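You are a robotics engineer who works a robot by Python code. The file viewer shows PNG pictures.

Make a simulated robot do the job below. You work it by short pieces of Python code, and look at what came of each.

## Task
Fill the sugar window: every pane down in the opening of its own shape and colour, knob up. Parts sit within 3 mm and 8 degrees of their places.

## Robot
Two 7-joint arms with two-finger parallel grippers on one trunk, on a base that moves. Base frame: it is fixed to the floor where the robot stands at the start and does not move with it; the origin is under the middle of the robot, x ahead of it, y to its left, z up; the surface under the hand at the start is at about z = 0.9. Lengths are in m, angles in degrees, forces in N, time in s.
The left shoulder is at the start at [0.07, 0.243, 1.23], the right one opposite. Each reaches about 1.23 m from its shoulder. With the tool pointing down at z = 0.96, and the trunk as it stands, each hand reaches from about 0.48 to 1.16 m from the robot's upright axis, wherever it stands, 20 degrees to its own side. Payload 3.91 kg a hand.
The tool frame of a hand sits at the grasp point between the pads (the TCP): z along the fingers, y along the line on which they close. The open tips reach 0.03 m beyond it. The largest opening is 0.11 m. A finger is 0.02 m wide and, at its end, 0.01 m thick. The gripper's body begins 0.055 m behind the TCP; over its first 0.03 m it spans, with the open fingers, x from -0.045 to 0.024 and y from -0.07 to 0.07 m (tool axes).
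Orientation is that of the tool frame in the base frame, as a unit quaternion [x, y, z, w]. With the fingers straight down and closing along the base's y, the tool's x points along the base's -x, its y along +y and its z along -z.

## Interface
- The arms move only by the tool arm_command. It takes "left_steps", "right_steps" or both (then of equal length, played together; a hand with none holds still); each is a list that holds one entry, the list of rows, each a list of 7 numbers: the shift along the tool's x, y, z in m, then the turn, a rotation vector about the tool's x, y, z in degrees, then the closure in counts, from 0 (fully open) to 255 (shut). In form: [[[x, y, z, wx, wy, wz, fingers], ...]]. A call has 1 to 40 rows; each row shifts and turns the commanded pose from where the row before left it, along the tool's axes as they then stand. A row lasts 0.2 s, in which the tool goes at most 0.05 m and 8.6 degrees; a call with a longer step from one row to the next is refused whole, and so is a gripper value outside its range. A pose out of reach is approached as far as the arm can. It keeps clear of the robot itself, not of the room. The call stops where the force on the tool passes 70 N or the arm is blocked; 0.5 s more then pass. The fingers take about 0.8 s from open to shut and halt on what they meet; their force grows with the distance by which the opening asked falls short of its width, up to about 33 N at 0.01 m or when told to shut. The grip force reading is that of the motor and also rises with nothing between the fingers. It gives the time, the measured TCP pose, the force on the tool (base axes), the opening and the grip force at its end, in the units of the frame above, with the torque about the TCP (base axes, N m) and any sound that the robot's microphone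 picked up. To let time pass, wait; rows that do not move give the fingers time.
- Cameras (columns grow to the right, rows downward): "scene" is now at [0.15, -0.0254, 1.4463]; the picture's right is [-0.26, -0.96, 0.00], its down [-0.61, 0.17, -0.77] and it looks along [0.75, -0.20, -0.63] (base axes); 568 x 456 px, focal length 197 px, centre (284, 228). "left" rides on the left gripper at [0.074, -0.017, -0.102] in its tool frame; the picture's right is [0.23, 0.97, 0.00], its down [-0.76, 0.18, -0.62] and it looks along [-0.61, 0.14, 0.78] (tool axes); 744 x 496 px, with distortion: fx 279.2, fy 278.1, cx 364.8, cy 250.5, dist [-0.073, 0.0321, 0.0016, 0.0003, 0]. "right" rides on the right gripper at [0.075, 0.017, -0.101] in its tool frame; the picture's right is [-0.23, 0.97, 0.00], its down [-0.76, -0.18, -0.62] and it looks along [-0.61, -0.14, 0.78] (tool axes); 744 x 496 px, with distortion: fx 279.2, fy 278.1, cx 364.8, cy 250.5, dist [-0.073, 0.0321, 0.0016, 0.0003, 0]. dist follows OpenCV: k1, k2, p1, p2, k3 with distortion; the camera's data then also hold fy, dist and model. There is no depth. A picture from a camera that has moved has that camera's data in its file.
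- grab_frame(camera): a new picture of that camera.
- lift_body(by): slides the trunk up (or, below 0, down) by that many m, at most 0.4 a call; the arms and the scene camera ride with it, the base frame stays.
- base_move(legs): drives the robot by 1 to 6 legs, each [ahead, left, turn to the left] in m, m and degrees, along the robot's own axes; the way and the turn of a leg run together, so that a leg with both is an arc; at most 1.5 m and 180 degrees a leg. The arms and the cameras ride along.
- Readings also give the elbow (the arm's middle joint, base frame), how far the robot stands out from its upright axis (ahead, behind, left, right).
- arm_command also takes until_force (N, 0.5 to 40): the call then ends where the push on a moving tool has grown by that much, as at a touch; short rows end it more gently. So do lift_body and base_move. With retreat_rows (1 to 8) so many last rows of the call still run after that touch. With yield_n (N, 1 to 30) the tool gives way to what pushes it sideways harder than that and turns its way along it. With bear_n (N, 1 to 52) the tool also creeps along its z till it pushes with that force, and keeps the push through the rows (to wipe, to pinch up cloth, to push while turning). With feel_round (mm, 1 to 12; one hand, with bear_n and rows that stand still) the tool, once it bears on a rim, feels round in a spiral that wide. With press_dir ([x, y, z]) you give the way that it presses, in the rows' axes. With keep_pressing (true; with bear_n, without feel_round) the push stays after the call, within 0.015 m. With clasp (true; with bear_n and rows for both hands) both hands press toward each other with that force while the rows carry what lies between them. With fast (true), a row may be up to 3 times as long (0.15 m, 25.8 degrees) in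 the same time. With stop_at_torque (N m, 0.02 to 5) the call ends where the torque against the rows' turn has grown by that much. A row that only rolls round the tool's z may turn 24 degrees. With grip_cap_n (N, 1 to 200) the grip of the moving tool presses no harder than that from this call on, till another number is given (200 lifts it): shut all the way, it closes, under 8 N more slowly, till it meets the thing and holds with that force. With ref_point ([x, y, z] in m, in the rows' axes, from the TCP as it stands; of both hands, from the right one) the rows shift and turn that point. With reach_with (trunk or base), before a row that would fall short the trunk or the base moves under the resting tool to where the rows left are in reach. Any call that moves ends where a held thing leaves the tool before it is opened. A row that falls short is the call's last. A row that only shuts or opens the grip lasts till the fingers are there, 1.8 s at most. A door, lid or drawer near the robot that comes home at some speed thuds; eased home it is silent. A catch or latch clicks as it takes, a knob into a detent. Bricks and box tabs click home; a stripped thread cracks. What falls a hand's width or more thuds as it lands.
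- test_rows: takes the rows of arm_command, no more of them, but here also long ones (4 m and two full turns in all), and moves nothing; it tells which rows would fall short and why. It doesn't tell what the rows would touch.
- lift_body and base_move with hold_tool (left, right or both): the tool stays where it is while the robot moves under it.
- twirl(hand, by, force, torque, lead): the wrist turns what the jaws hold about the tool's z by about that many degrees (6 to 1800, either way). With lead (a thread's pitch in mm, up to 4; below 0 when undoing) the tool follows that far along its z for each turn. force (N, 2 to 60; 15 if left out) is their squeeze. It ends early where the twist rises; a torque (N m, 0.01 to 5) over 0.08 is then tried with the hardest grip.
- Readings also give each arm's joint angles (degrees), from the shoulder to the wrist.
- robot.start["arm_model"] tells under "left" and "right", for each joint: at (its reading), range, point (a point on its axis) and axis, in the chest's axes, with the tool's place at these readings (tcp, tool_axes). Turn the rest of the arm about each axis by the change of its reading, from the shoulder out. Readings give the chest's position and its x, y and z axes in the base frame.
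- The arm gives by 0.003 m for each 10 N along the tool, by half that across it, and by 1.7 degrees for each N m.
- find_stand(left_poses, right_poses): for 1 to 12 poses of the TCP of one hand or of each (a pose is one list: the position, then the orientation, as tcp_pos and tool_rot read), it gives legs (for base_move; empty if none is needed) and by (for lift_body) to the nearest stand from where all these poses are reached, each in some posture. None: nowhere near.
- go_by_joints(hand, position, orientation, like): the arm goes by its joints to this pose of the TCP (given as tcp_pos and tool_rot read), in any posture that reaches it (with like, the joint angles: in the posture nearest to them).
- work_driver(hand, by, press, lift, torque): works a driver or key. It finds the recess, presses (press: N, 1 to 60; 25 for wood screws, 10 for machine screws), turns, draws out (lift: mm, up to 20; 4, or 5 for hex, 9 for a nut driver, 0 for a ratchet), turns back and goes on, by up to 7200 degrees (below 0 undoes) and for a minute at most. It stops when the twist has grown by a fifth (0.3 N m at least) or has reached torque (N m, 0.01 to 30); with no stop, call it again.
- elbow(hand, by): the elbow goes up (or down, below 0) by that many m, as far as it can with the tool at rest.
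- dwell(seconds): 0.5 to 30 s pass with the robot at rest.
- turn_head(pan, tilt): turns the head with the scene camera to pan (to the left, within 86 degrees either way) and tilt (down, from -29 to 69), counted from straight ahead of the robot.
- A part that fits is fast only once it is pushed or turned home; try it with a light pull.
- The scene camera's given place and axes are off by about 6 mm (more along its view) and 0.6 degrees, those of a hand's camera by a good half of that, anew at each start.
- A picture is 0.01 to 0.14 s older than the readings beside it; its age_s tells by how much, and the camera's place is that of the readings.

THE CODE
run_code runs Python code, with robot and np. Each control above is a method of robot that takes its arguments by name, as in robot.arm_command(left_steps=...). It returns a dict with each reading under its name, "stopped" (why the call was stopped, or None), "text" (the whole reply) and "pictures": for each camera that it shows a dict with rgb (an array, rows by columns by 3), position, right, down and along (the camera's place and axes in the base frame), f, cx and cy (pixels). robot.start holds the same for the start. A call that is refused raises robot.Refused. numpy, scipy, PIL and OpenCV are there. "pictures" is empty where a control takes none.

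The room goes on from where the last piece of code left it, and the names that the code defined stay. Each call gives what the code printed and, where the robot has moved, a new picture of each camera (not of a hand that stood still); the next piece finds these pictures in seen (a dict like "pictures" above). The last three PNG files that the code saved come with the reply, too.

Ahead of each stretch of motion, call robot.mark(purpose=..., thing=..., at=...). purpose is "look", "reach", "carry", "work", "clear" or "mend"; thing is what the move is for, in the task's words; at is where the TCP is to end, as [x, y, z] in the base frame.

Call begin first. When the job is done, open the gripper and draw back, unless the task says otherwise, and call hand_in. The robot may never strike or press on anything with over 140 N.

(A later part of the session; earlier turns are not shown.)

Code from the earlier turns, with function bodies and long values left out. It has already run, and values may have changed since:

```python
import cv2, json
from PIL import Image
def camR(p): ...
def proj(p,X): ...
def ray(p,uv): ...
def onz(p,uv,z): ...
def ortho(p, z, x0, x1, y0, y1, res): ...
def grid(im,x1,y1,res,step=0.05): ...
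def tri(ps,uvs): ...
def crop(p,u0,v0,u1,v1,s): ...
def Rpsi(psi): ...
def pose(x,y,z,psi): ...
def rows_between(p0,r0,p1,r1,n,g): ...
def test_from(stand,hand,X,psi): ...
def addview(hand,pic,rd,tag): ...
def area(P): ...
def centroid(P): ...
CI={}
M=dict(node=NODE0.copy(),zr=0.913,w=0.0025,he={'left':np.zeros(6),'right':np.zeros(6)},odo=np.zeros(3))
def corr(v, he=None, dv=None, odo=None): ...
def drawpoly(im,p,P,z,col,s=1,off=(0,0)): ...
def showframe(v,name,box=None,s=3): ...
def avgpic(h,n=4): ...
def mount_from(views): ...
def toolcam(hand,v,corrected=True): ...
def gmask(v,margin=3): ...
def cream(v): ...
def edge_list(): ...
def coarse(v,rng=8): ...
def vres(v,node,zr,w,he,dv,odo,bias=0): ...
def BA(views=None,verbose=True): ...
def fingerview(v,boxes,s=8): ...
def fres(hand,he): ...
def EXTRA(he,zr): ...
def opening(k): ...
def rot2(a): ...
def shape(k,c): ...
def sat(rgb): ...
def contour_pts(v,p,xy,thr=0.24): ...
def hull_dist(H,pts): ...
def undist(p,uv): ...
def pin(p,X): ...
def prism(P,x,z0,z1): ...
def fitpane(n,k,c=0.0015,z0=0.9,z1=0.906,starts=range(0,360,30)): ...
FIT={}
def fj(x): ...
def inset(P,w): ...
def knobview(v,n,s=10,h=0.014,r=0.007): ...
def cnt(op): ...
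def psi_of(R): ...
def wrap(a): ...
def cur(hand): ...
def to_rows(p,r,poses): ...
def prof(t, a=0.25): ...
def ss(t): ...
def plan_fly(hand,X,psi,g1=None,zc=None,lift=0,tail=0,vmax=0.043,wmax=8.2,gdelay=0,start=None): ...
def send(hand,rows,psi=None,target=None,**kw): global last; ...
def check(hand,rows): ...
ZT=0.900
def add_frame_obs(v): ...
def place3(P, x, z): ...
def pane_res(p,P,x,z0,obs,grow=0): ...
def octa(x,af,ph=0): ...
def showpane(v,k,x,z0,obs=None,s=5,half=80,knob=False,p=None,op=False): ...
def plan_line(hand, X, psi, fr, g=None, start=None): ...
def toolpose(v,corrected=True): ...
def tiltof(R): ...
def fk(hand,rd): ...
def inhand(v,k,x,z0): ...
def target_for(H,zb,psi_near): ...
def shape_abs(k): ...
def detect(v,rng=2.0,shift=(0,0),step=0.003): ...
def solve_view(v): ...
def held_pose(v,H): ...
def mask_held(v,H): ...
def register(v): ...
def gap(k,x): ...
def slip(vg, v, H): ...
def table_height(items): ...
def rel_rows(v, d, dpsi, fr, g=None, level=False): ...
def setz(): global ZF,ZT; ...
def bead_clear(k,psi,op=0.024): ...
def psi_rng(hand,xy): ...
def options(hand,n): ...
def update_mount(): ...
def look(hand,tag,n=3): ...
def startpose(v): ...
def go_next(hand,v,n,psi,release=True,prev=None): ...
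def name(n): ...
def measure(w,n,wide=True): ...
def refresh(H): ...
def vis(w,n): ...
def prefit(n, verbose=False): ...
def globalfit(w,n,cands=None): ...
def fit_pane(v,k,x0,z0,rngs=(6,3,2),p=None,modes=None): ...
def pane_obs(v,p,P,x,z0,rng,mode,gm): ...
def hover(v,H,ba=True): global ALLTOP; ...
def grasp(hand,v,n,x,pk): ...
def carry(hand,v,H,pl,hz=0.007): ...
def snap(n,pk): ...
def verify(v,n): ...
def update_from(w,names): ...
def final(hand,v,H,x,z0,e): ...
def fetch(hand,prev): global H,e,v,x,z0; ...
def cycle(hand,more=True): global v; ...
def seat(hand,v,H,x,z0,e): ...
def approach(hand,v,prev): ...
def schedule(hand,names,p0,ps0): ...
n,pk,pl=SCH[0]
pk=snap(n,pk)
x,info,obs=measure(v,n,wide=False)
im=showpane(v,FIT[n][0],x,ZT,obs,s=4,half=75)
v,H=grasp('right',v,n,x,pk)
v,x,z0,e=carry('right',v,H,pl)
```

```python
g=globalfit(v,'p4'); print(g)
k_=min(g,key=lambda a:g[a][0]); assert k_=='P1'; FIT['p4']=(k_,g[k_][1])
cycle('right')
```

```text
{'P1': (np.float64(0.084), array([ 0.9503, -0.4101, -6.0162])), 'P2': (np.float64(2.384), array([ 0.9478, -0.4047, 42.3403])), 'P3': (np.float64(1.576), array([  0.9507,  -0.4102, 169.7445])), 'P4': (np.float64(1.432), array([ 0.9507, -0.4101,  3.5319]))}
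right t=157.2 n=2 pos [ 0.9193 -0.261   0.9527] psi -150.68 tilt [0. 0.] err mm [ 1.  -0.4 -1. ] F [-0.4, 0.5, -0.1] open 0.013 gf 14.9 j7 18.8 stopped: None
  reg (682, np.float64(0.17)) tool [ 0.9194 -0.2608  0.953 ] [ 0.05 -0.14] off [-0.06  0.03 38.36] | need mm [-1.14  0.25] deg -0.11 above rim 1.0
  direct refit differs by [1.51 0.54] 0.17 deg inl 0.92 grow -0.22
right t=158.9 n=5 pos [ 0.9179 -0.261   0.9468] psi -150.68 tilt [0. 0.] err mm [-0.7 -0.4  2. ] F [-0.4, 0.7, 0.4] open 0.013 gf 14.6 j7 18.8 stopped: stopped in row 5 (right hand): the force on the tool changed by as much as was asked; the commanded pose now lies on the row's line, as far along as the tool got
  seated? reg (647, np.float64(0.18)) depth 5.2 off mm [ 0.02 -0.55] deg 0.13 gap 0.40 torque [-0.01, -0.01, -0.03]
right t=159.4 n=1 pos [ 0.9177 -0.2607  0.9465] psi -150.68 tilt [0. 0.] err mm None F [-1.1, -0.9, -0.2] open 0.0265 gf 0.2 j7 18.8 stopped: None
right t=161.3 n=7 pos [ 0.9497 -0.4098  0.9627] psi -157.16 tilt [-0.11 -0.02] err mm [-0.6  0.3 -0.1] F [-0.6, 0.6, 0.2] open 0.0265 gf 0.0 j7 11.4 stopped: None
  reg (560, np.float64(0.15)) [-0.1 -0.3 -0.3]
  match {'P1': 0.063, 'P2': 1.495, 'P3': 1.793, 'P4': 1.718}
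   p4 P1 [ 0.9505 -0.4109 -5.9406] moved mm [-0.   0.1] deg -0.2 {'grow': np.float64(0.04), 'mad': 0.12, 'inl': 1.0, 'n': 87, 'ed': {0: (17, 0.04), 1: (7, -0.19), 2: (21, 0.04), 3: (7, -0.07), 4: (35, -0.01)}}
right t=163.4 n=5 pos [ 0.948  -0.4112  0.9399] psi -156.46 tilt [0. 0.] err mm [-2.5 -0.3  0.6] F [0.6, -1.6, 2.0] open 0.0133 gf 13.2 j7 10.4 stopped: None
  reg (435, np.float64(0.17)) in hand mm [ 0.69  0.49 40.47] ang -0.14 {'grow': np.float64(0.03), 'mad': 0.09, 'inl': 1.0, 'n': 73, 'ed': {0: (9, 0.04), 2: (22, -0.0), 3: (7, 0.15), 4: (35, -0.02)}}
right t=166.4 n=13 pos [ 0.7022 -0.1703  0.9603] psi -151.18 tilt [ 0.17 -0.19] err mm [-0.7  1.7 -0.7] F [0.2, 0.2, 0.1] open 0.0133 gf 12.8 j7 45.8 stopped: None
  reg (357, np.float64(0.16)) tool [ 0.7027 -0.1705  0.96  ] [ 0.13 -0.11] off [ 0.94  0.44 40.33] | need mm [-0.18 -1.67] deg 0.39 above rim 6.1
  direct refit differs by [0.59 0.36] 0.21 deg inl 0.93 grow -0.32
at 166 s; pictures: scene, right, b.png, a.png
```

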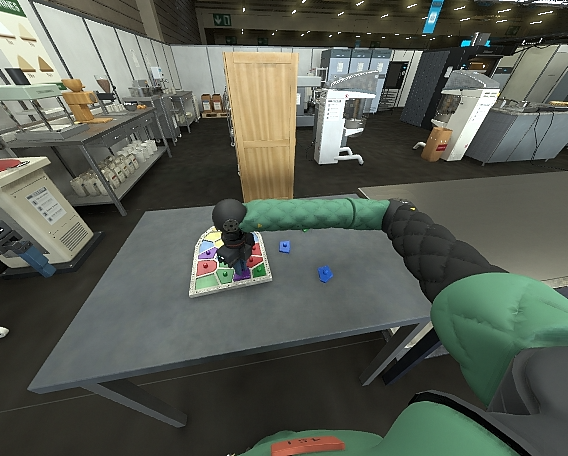

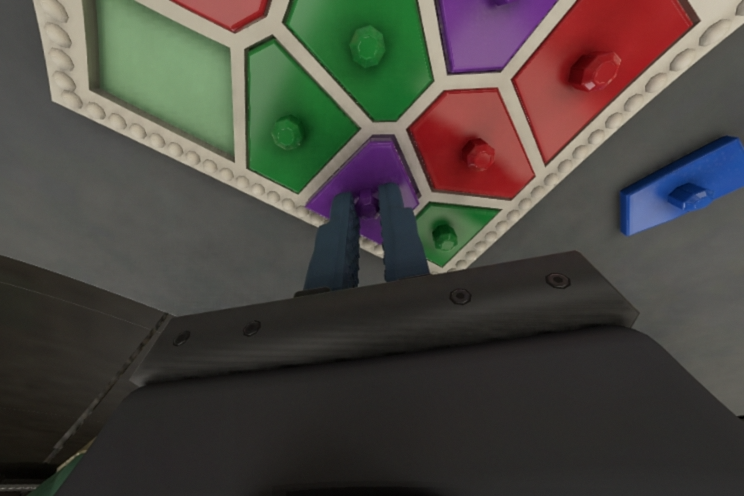

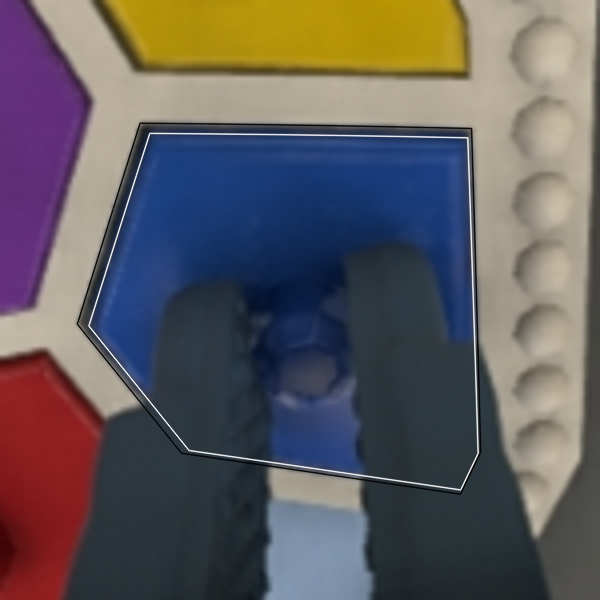

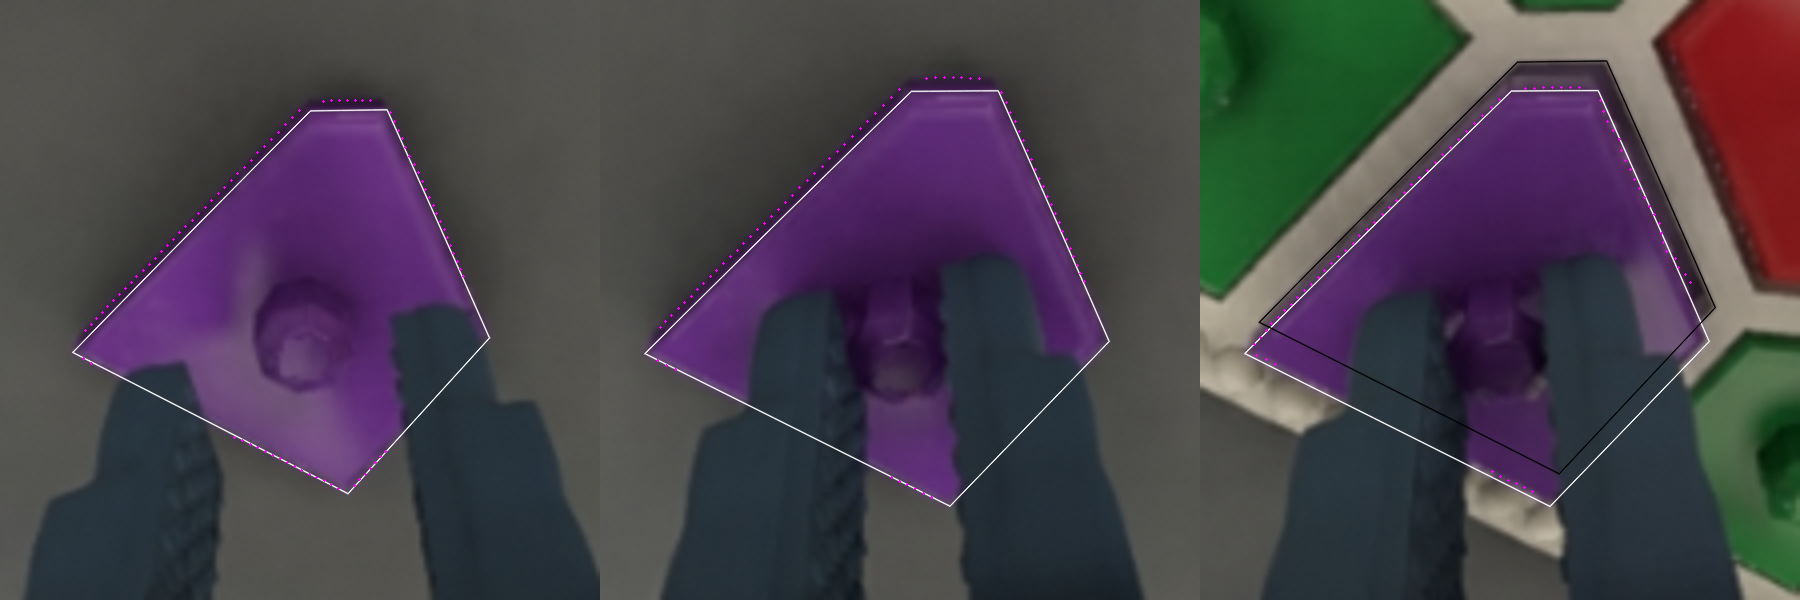

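```python
cycle('right')
```

```text
right t=167.3 n=2 pos [ 0.703  -0.1734  0.9554] psi -150.57 tilt [-0.08 -0.14] err mm [ 0.5 -1.2 -0.4] F [-0.2, -0.1, -1.0] open 0.0133 gf 12.6 j7 45.0 stopped: None
  reg (347, np.float64(0.15)) tool [ 0.7031 -0.1728  0.9552] [ 0.08 -0.04] off [ 0.94  0.44 40.33] | need mm [-0.52  0.64] deg -0.13 above rim 1.3
  direct refit differs by [0.62 0.36] 0.22 deg inl 1.0 grow -0.33
right t=168.9 n=5 pos [ 0.7003 -0.1736  0.9487] psi -150.57 tilt [ 0.03 -0.11] err mm [-2.4 -1.3  1.8] F [0.5, 0.1, 0.5] open 0.0133 gf 12.4 j7 45.0 stopped: stopped in row 5 (right hand): the force on the tool changed by as much as was asked; the commanded pose now lies on the row's line, as far along as the tool got
  seated? reg (336, np.float64(0.14)) depth 5.2 off mm [-0.92 -0.48] deg 0.14 gap 0.17 torque [-0.03, 0.05, 0.01]
right t=169.4 n=1 pos [ 0.7028 -0.173   0.9485] psi -150.57 tilt [0. 0.] err mm None F [-0.3, -1.0, -0.3] open 0.0265 gf 0.1 j7 44.9 stopped: None
right t=172.0 n=10 pos [ 0.5747 -0.4157  0.9636] psi -143.28 tilt [-0.04 -0.25] err mm [ 0.1 -0.2  0.8] F [0.3, 0.5, -0.4] open 0.0265 gf 0.0 j7 18.9 stopped: None
  reg (0, None) [0. 0. 0.]
  match {'B1': 0.035, 'B3': 1.966, 'B2': 0.953, 'B4': 1.661}
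   b1 B1 [  0.5733  -0.4161 367.7458] moved mm [-0.3 -0.1] deg 0.2 {'grow': np.float64(0.27), 'mad': 0.14, 'inl': 1.0, 'n': 85, 'ed': {0: (4, 0.36), 1: (13, -0.07), 2: (10, -0.03), 3: (26, 0.04), 4: (32, -0.02)}}
right t=174.2 n=5 pos [ 0.5752 -0.4156  0.9395] psi -143.28 tilt [-0.04  0.47] err mm [1.9 0.5 0.2] F [1.0, -0.3, 0.9] open 0.0132 gf 13.9 j7 18.4 stopped: None
  reg (0, None) in hand mm [-0.32  0.18 39.28] ang 0.1 {'grow': np.float64(0.13), 'mad': 0.15, 'inl': 0.99, 'n': 74, 'ed': {0: (5, 0.56), 1: (5, 0.06), 2: (6, -0.1), 3: (26, 0.05), 4: (32, -0.04)}}
right t=177.4 n=14 pos [ 0.8258 -0.1441  0.962 ] psi -150.82 tilt [ 0.06 -0.22] err mm [-0.9  0.7  2.1] F [0.6, 0.4, -0.5] open 0.0132 gf 13.1 j7 36.3 stopped: None
  reg (553, np.float64(0.17)) tool [ 0.8262 -0.1443  0.9614] [ 0.03 -0.22] off [-0.28  0.18 39.25] | need mm [ 0.23 -0.57] deg -0.17 above rim 8.5
  direct refit differs by [0.58 0.21] -0.15 deg inl 1.0 grow -0.27
at 177 s; pictures: scene, right, b.png, a.png
```

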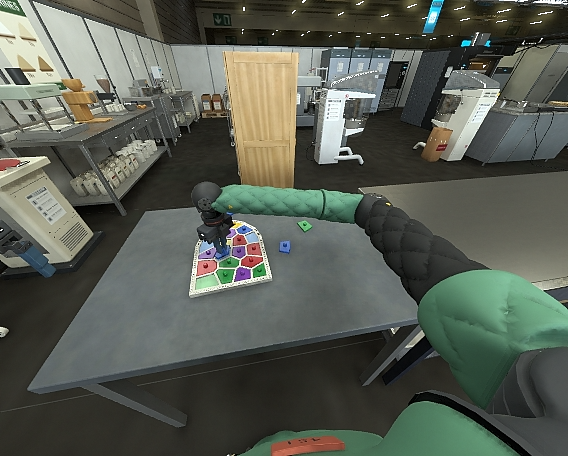

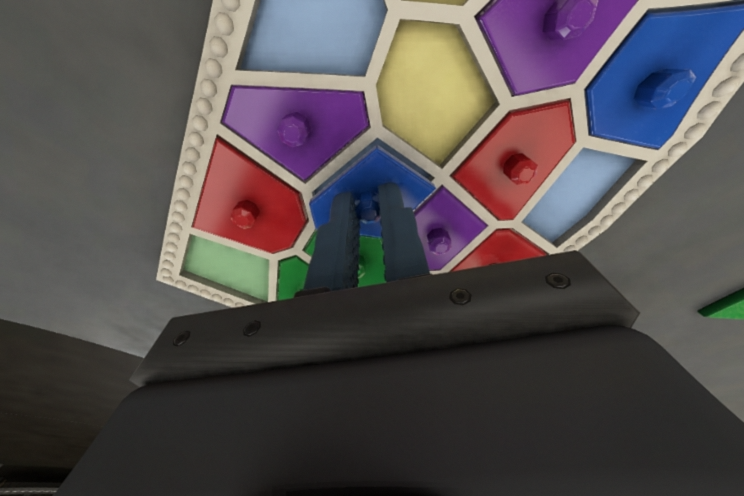

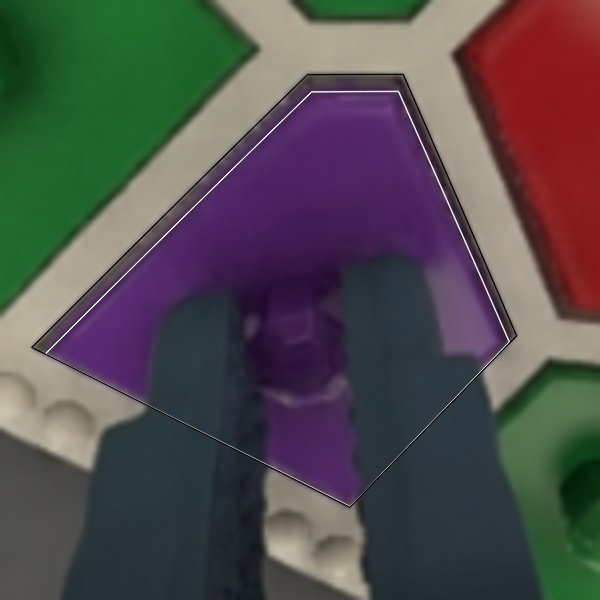

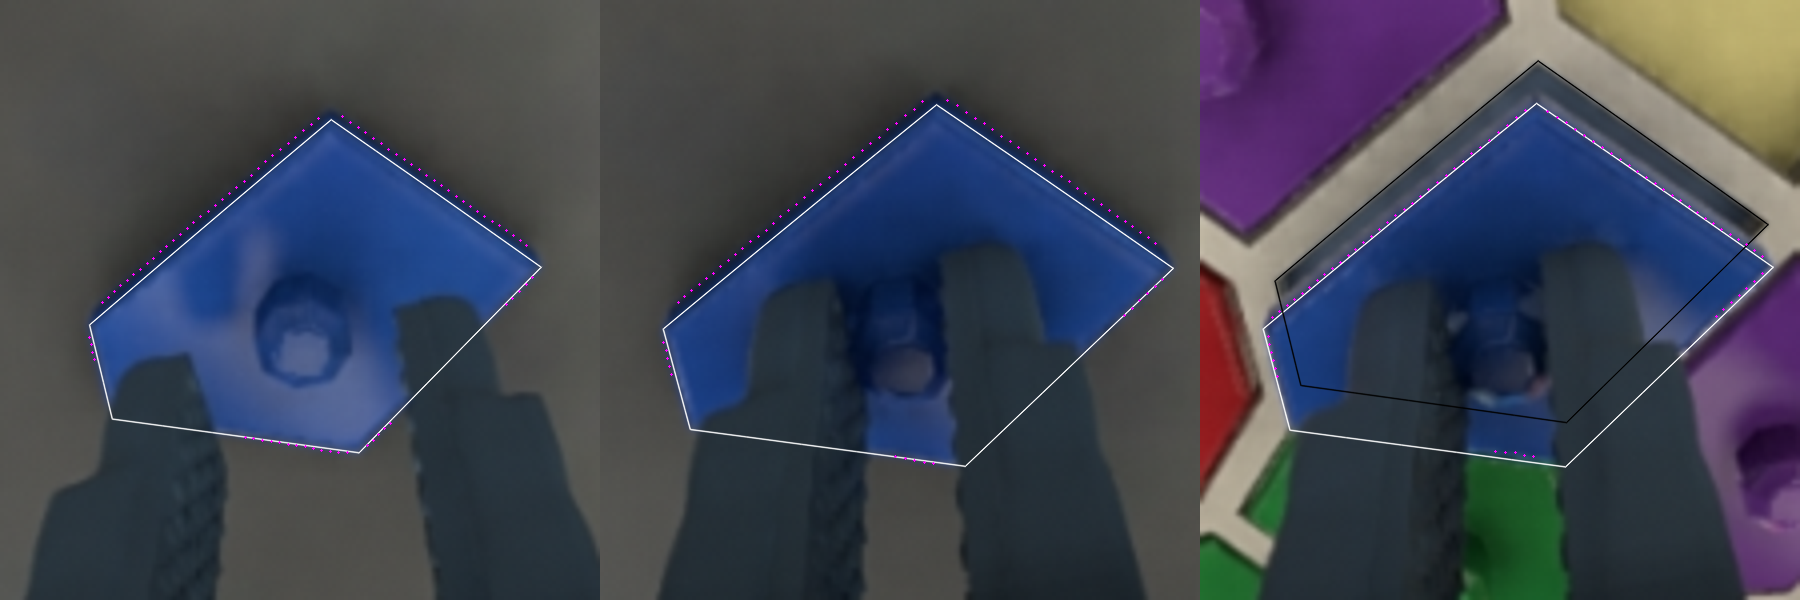

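```python
cycle('right')
```

```text
right t=178.4 n=2 pos [ 0.8266 -0.1447  0.9547] psi -150.82 tilt [ 0.06 -0.22] err mm [ 0.1  0.1 -0. ] F [-0.5, 0.1, -0.6] open 0.0132 gf 13.4 j7 36.1 stopped: None
  reg (518, np.float64(0.18)) tool [ 0.8264 -0.1445  0.9544] [ 0.02 -0.22] off [-0.28  0.18 39.25] | need mm [ 0.09 -0.37] deg -0.19 above rim 1.5
  direct refit differs by [0.58 0.25] -0.05 deg inl 1.0 grow -0.18
right t=180.0 n=5 pos [ 0.826  -0.1442  0.9481] psi -151.29 tilt [ 0.03 -0.11] err mm [-0.4  0.5  2.3] F [0.7, 0.2, 0.6] open 0.0132 gf 13.5 j7 36.6 stopped: stopped in row 5 (right hand): the force on the tool changed by as much as was asked; the commanded pose now lies on the row's line, as far along as the tool got
  seated? reg (497, np.float64(0.18)) depth 5.2 off mm [-0.96  0.43] deg -0.31 gap 0.03 torque [0.01, 0.01, -0.03]
right t=180.5 n=1 pos [ 0.8268 -0.1448  0.9472] psi -151.29 tilt [-0.11 -0.03] err mm None F [-0.4, 0.0, 0.5] open 0.0262 gf 0.1 j7 36.5 stopped: None
right t=183.4 n=12 pos [ 0.824  -0.5073  0.9637] psi -139.76 tilt [ 0.29 -0.14] err mm [ 0.5 -1.3  0.8] F [1.3, -0.2, 0.0] open 0.0262 gf 0.0 j7 -5.6 stopped: None
  reg (0, None) [0. 0. 0.]
  match {'G1': 0.024, 'G2': 2.009, 'G3': 3.213, 'G4': 2.596}
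   g4 G1 [  0.8227  -0.5065 280.4537] moved mm [-0.1 -0.1] deg -0.3 {'grow': np.float64(0.02), 'mad': 0.14, 'inl': 1.0, 'n': 100, 'ed': {0: (44, 0.02), 1: (14, -0.01), 2: (13, 0.07), 3: (29, -0.06)}}
right t=185.8 n=5 pos [ 0.8234 -0.5078  0.9388] psi -140.63 tilt [-0.25  0.03] err mm [ 0.7 -1.3 -0.6] F [1.0, 0.1, -0.8] open 0.0132 gf 14.1 j7 -4.9 stopped: None
  reg (0, None) in hand mm [-0.05  0.16 38.44] ang 0.23 {'grow': np.float64(0.06), 'mad': 0.14, 'inl': 1.0, 'n': 88, 'ed': {0: (44, 0.03), 1: (6, -0.03), 2: (9, 0.06), 3: (29, -0.01)}}
right t=189.3 n=16 pos [ 0.7322 -0.0632  0.9555] psi -61.08 tilt [ 0.14 -0.22] err mm [-1.2 -1.5 -3.6] F [0.5, -0.5, -0.3] open 0.0132 gf 14.1 j7 -38.9 stopped: None
  reg (70, np.float64(0.18)) tool [ 0.733  -0.0626  0.9563] [ 0.19 -0.12] off [-0.09  0.23 38.4 ] | need mm [0.28 0.78] deg -0.03 above rim 4.3
  direct refit differs by [-0.17  0.44] 0.11 deg inl 1.0 grow -0.29
at 189 s; pictures: scene, right, b.png, a.png
```

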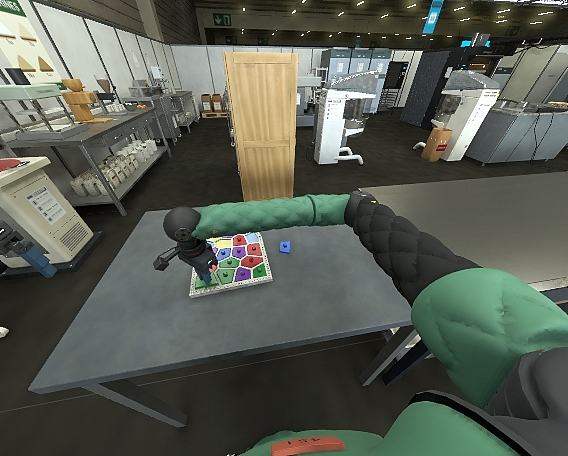

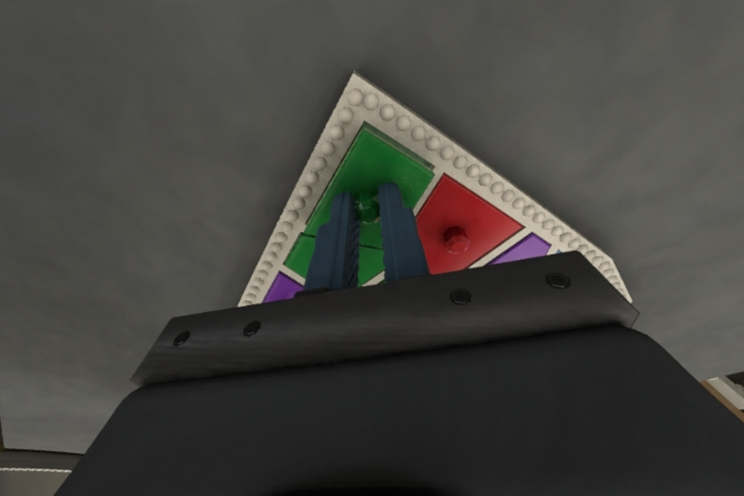

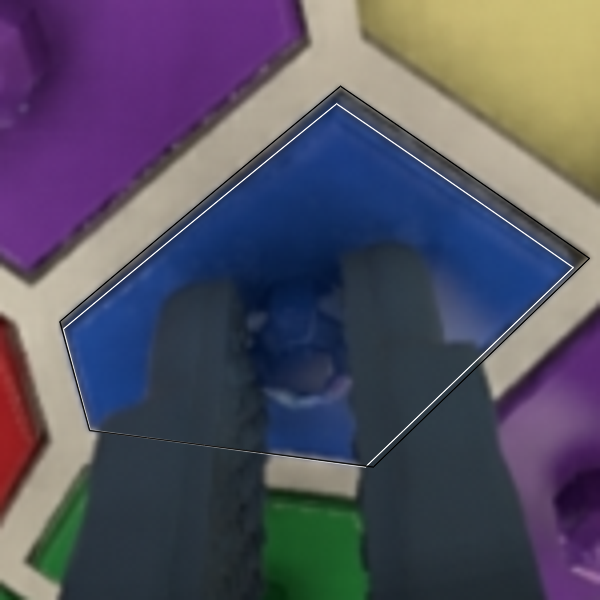

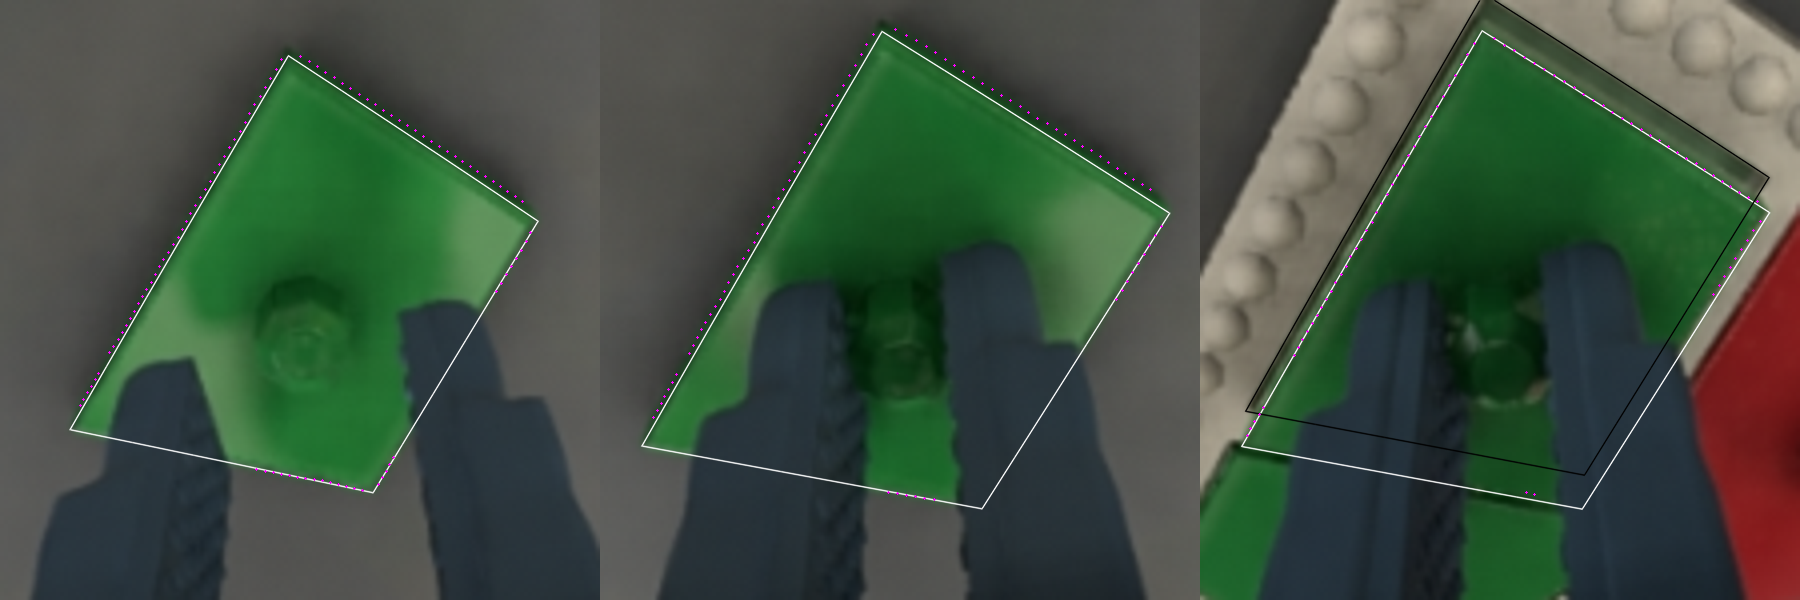

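```python
print(v['dv']*1e3, len(v['obs']))
im=np.array(crop(v,230,60,640,320,4)); p=corr(v)
for k_ in CI: drawpoly(im,p,opening(k_),M['zr'],(255,255,0),4,(230,60))
for o in v['obs']: cv2.circle(im,tuple(np.round((o[1:3]-[230,60]+0.5)*4-0.5).astype(int)),2,(255,0,255),-1)
Image.fromarray(im).save('a.png')
```

```text
[-0.1753 -0.313  -0.6068  0.5728 -0.3978 -0.6508] 70
at 189 s; pictures: a.png
```

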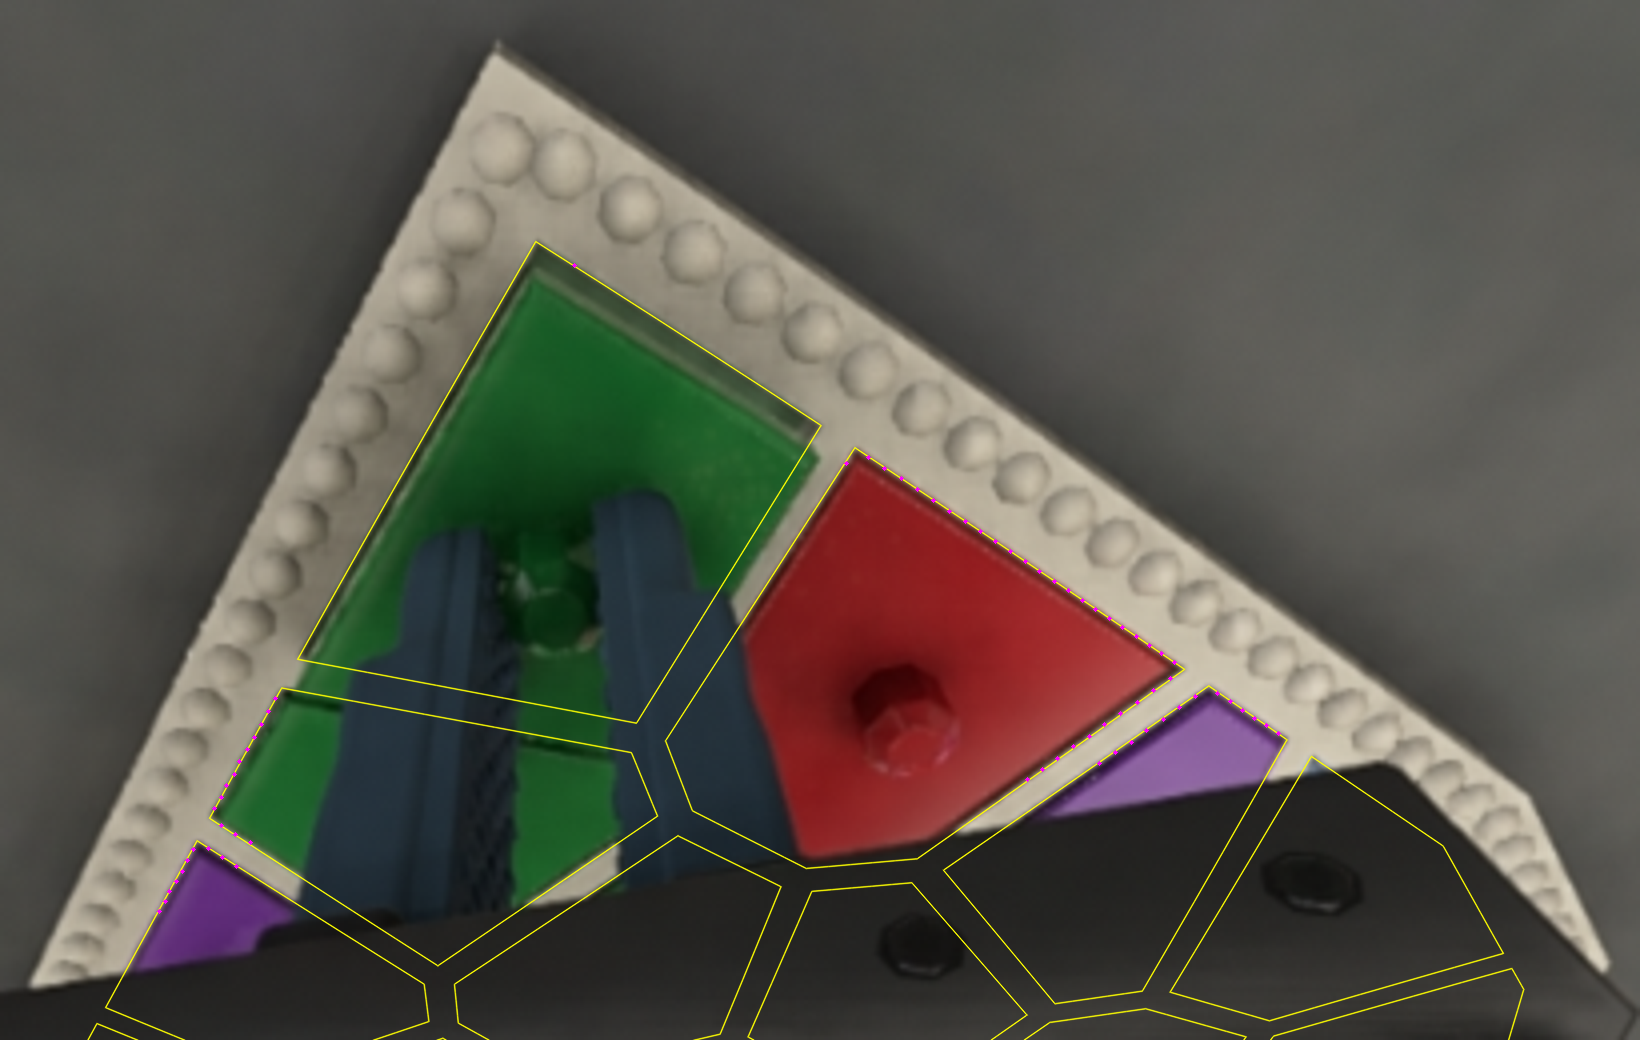

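```python
cycle('right')
```

```text
right t=190.0 n=2 pos [ 0.7319 -0.0607  0.955 ] psi -61.08 tilt [ 0.14 -0.22] err mm [-1.3  1.1  1.1] F [-0.4, -0.8, -1.0] open 0.0132 gf 13.8 j7 -38.9 stopped: None
  reg (64, np.float64(0.18)) tool [ 0.733  -0.0612  0.9546] [ 0.21 -0.17] off [-0.09  0.23 38.4 ] | need mm [ 0.17 -0.65] deg -0.04 above rim 2.5
  direct refit differs by [-0.12  0.39] 0.14 deg inl 1.0 grow -0.25
right t=191.8 n=5 pos [ 0.7322 -0.0603  0.9457] psi -61.18 tilt [ 0.1  -0.06] err mm [-1.   1.4  0.7] F [0.3, 0.3, 0.6] open 0.0132 gf 13.5 j7 -39.0 stopped: stopped in row 5 (right hand): the force on the tool changed by as much as was asked; the commanded pose now lies on the row's line, as far along as the tool got
  seated? reg (55, np.float64(0.13)) depth 6.4 off mm [-0.45  1.02] deg 0.04 gap 0.13 torque [0.01, 0.02, -0.04]
right t=192.6 n=1 pos [ 0.7341 -0.0603  0.9456] psi -61.18 tilt [0.06 0.1 ] err mm None F [0.1, -0.3, 1.2] open 0.0262 gf 0.0 j7 -39.1 stopped: None
right t=195.4 n=11 pos [ 0.7542 -0.3648  0.9643] psi -88.22 tilt [-0.25  0.24] err mm [ 0.3 -0.9  1.4] F [-0.7, 0.0, 0.1] open 0.0262 gf 0.0 j7 -38.7 stopped: None
  reg (0, None) [0. 0. 0.]
  match {'B1': 2.126, 'B3': 1.595, 'B2': 0.033, 'B4': 1.078}
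   b2 B2 [  0.7535  -0.3651 -27.4642] moved mm [-0.  -0.3] deg 0.0 {'grow': np.float64(0.33), 'mad': 0.13, 'inl': 1.0, 'n': 87, 'ed': {0: (25, 0.04), 1: (4, -0.14), 2: (19, -0.02), 3: (5, 0.09), 4: (34, 0.01)}}
right t=197.6 n=5 pos [ 0.7527 -0.3647  0.9372] psi -88.22 tilt [ 0.08 -0.24] err mm [-0.8  0.4 -2.2] F [0.1, 0.2, 0.8] open 0.0131 gf 13.1 j7 -39.0 stopped: None
  reg (0, None) in hand mm [ 0.29 -0.07 37.67] ang 0.21 {'grow': np.float64(0.32), 'mad': 0.12, 'inl': 1.0, 'n': 74, 'ed': {0: (25, 0.01), 1: (4, -0.24), 2: (5, 0.29), 3: (6, 0.0), 4: (34, -0.0)}}
right t=199.7 n=8 pos [ 0.8589 -0.2711  0.9586] psi -61.34 tilt [0.31 0.08] err mm [1.4 0.  0.3] F [-0.3, -0.1, -0.3] open 0.0131 gf 13.5 j7 -64.8 stopped: None
  reg (448, np.float64(0.14)) tool [ 0.8589 -0.2713  0.9579] [0.17 0.12] off [ 0.36 -0.03 37.75] | need mm [-1.27  0.01] deg 0.29 above rim 6.6
  direct refit differs by [0.09 0.47] 0.25 deg inl 0.92 grow -0.08
at 200 s; pictures: scene, right, b.png, a.png
```

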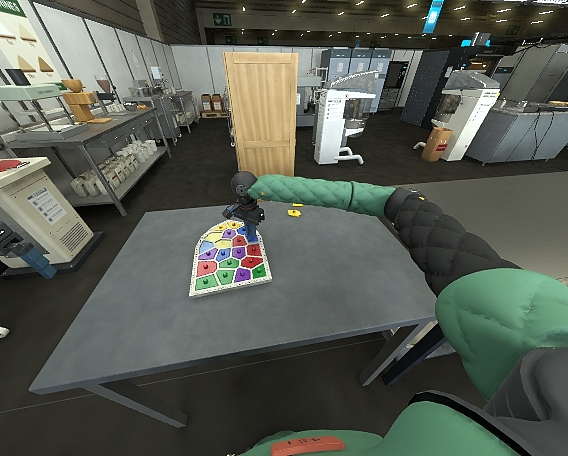

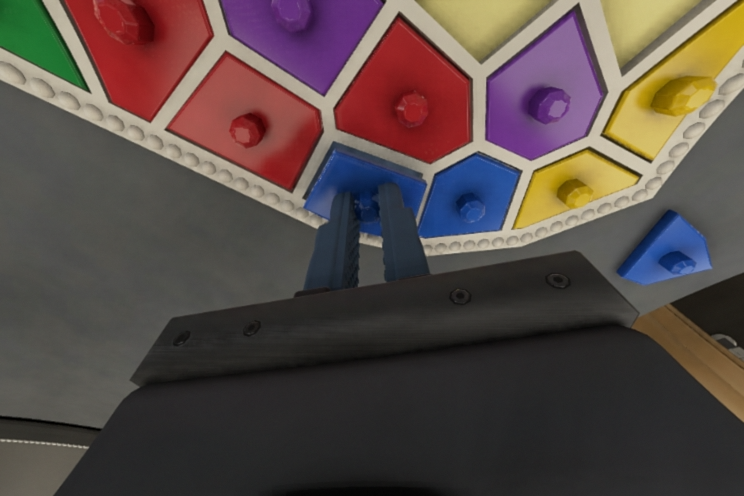

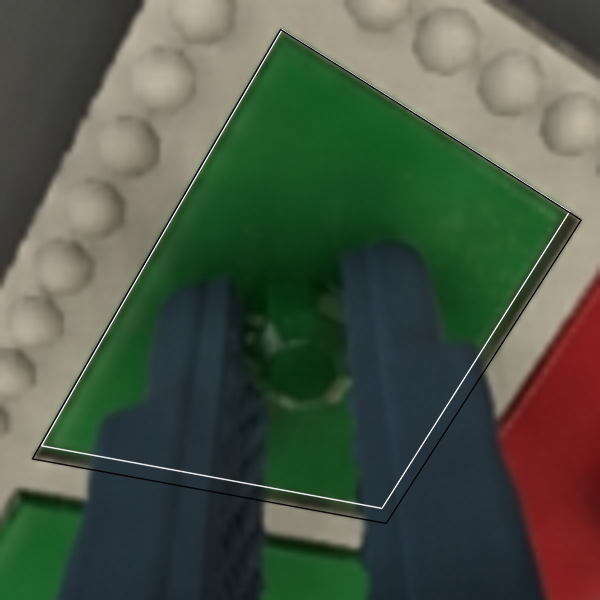

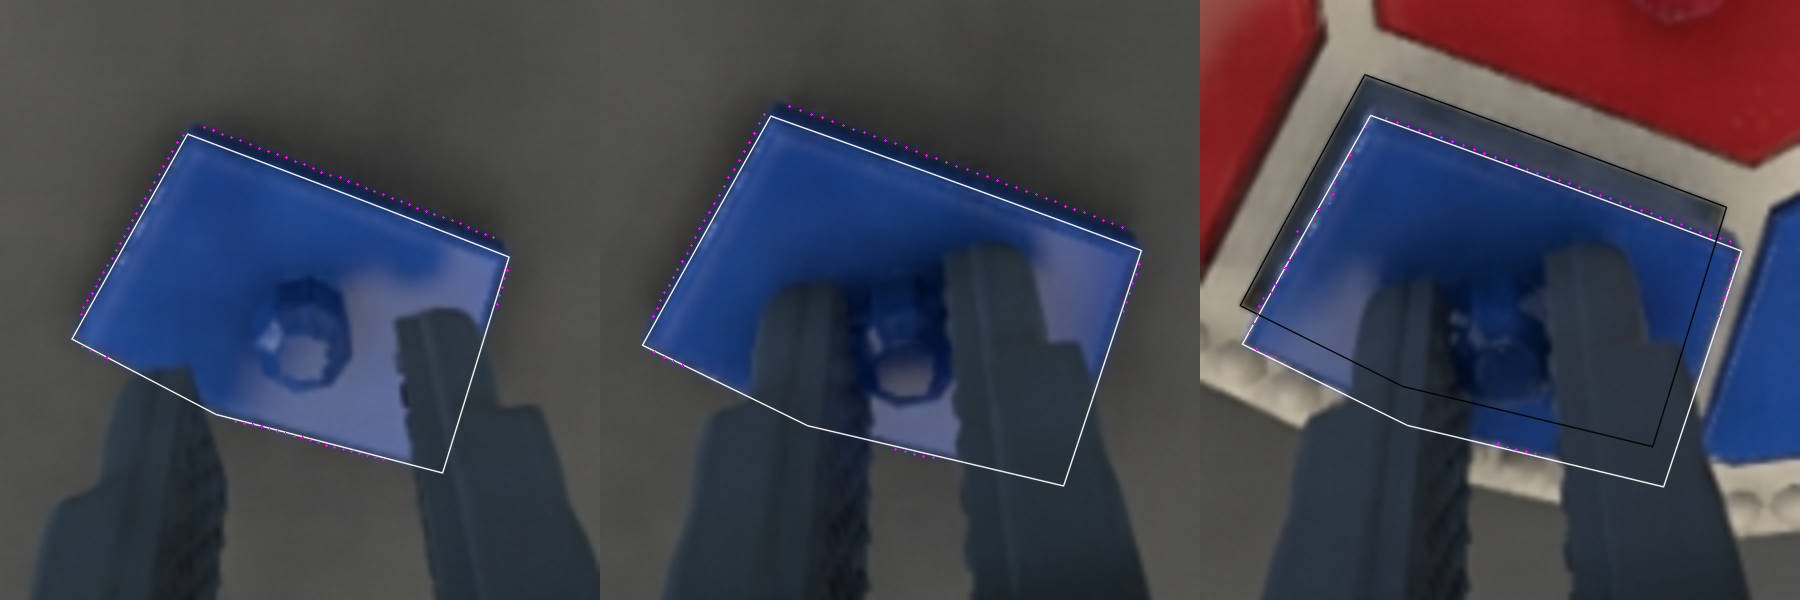

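```python
cycle('right')
```

```text
right t=200.4 n=2 pos [ 0.8573 -0.2709  0.9539] psi -60.77 tilt [0.12 0.2 ] err mm [-0.3  0.4  0.7] F [0.1, -0.6, -1.1] open 0.0131 gf 13.8 j7 -65.2 stopped: None
  reg (433, np.float64(0.15)) tool [ 0.8575 -0.271   0.9536] [0.15 0.19] off [ 0.36 -0.03 37.75] | need mm [ 0.18 -0.3 ] deg -0.21 above rim 2.2
  direct refit differs by [-0.16  0.54] 0.49 deg inl 0.84 grow -0.07
right t=202.0 n=5 pos [ 0.8584 -0.2707  0.947 ] psi -60.77 tilt [0.12 0.2 ] err mm [0.8 0.5 2.7] F [0.5, 0.1, -0.6] open 0.0131 gf 13.5 j7 -65.4 stopped: stopped in row 5 (right hand): the force on the tool changed by as much as was asked; the commanded pose now lies on the row's line, as far along as the tool got
  seated? reg (415, np.float64(0.12)) depth 5.2 off mm [0.16 0.06] deg 0.21 gap 0.75 torque [0.0, 0.0, -0.01]
right t=202.8 n=1 pos [ 0.8585 -0.2717  0.9459] psi -60.77 tilt [0.12 0.2 ] err mm None F [0.0, 0.2, 0.0] open 0.0262 gf 0.1 j7 -65.4 stopped: None
right t=205.4 n=10 pos [ 0.9316 -0.5206  0.9636] psi -66.08 tilt [-0.12 -0.19] err mm [-1.7  0.9  0.8] F [-0.3, 0.8, -0.6] open 0.0262 gf 0.0 j7 -86.9 stopped: None
  reg (0, None) [0. 0. 0.]
  match {'Y1': 0.296, 'Y2': 1.754, 'Y3': 5.374, 'Y4': 4.171}
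   y3 Y1 [  0.9322  -0.5217 175.1523] moved mm [ 0.1 -0.8] deg 0.3 {'grow': np.float64(0.63), 'mad': 0.13, 'inl': 1.0, 'n': 81, 'ed': {0: (12, -0.03), 1: (6, 0.04), 2: (27, 0.01), 3: (27, -0.03), 4: (7, 0.2), 5: (2, -0.2)}}
right t=207.6 n=5 pos [ 0.933  -0.5236  0.9388] psi -65.92 tilt [0.16 0.03] err mm [ 0.8 -1.9 -0.5] F [-0.5, -0.6, 1.2] open 0.0132 gf 14.8 j7 -87.5 stopped: None
  reg (0, None) in hand mm [ 1.35 -0.28 38.32] ang 0.38 {'grow': np.float64(0.49), 'mad': 0.15, 'inl': 1.0, 'n': 75, 'ed': {0: (5, -0.02), 1: (7, 0.09), 2: (27, -0.01), 3: (27, 0.04), 4: (9, -0.08)}}
right t=213.3 n=26 pos [ 0.8838 -0.1598  0.9598] psi -240.93 tilt [0.16 0.04] err mm [0.9 0.8 0.9] F [0.1, 0.6, -0.6] open 0.0132 gf 14.7 j7 119.4 stopped: None
  reg (628, np.float64(0.14)) tool [ 0.8838 -0.1591  0.9596] [0.24 0.05] off [ 1.36 -0.27 38.32] | need mm [-0.83 -1.68] deg -0.32 above rim 7.6
  direct refit differs by [-0.12 -0.69] 0.05 deg inl 0.97 grow 0.03
at 213 s; pictures: scene, right, b.png, a.png
```

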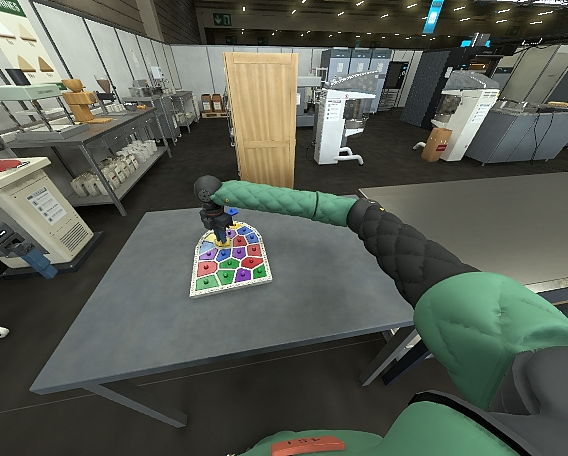

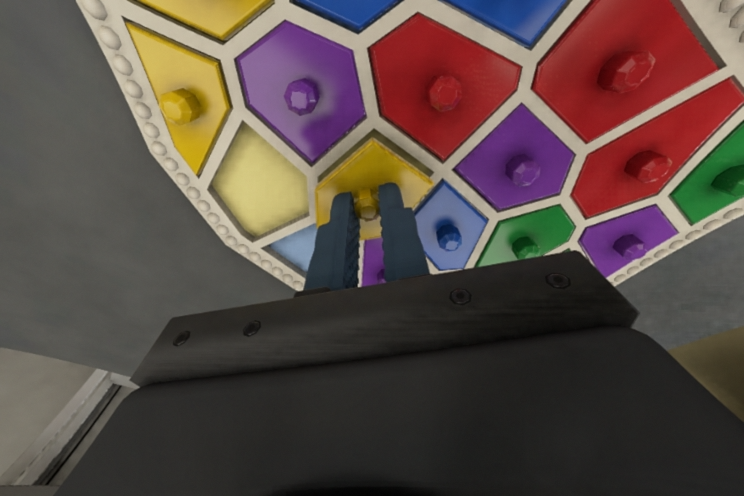

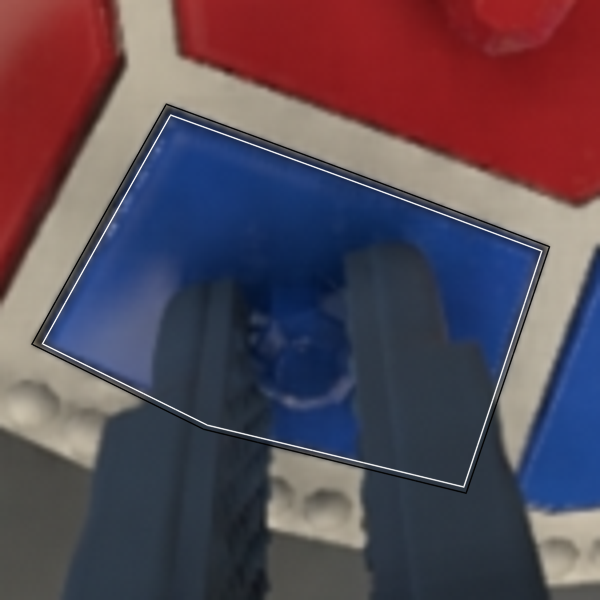

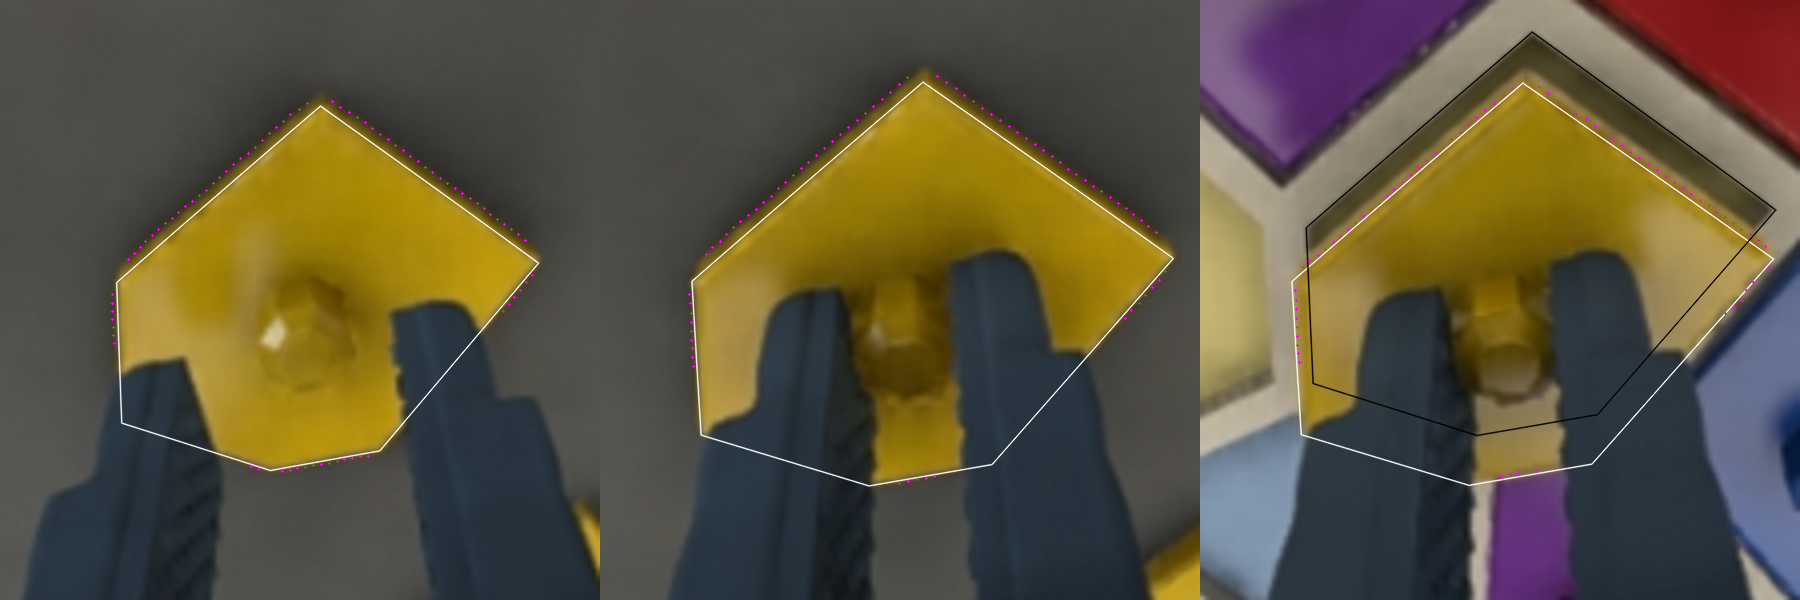

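```python
cycle('right')
```

```text
right t=214.0 n=2 pos [ 0.8815 -0.1618  0.9543] psi -241.34 tilt [0.22 0.14] err mm [-1.5 -1.   0.6] F [0.5, 0.6, -0.9] open 0.0132 gf 14.4 j7 119.8 stopped: None
  reg (592, np.float64(0.12)) tool [ 0.8821 -0.1609  0.9542] [0.2  0.11] off [ 1.36 -0.27 38.32] | need mm [0.91 0.15] deg 0.17 above rim 2.2
  direct refit differs by [-0.07 -0.44] 0.08 deg inl 0.99 grow 0.26
right t=215.2 n=5 pos [ 0.8823 -0.1616  0.9527] psi -241.34 tilt [0.16 0.04] err mm [-0.5 -0.8  7.9] F [1.0, 1.0, -0.7] open 0.0132 gf 14.5 j7 119.7 stopped: stopped in row 3 (right hand): the force on the tool changed by as much as was asked; the commanded pose now lies on the row's line, as far along as the tool got
  seated? reg (592, np.float64(0.14)) depth -0.7 off mm [-0.4  -0.52] deg -0.15 gap 0.33 torque [-0.02, -0.03, 0.0]
Traceback (most recent call last):
  File "code64", line 1, in <module>
    cycle('right')
    ~~~~~^^^^^^^^^
  File "code44", line 5, in cycle
    assert H['depth']>0.0045,'not down'
           ^^^^^^^^^^^^^^^^^
AssertionError: not down
at 215 s; pictures: scene, right, b.png
```

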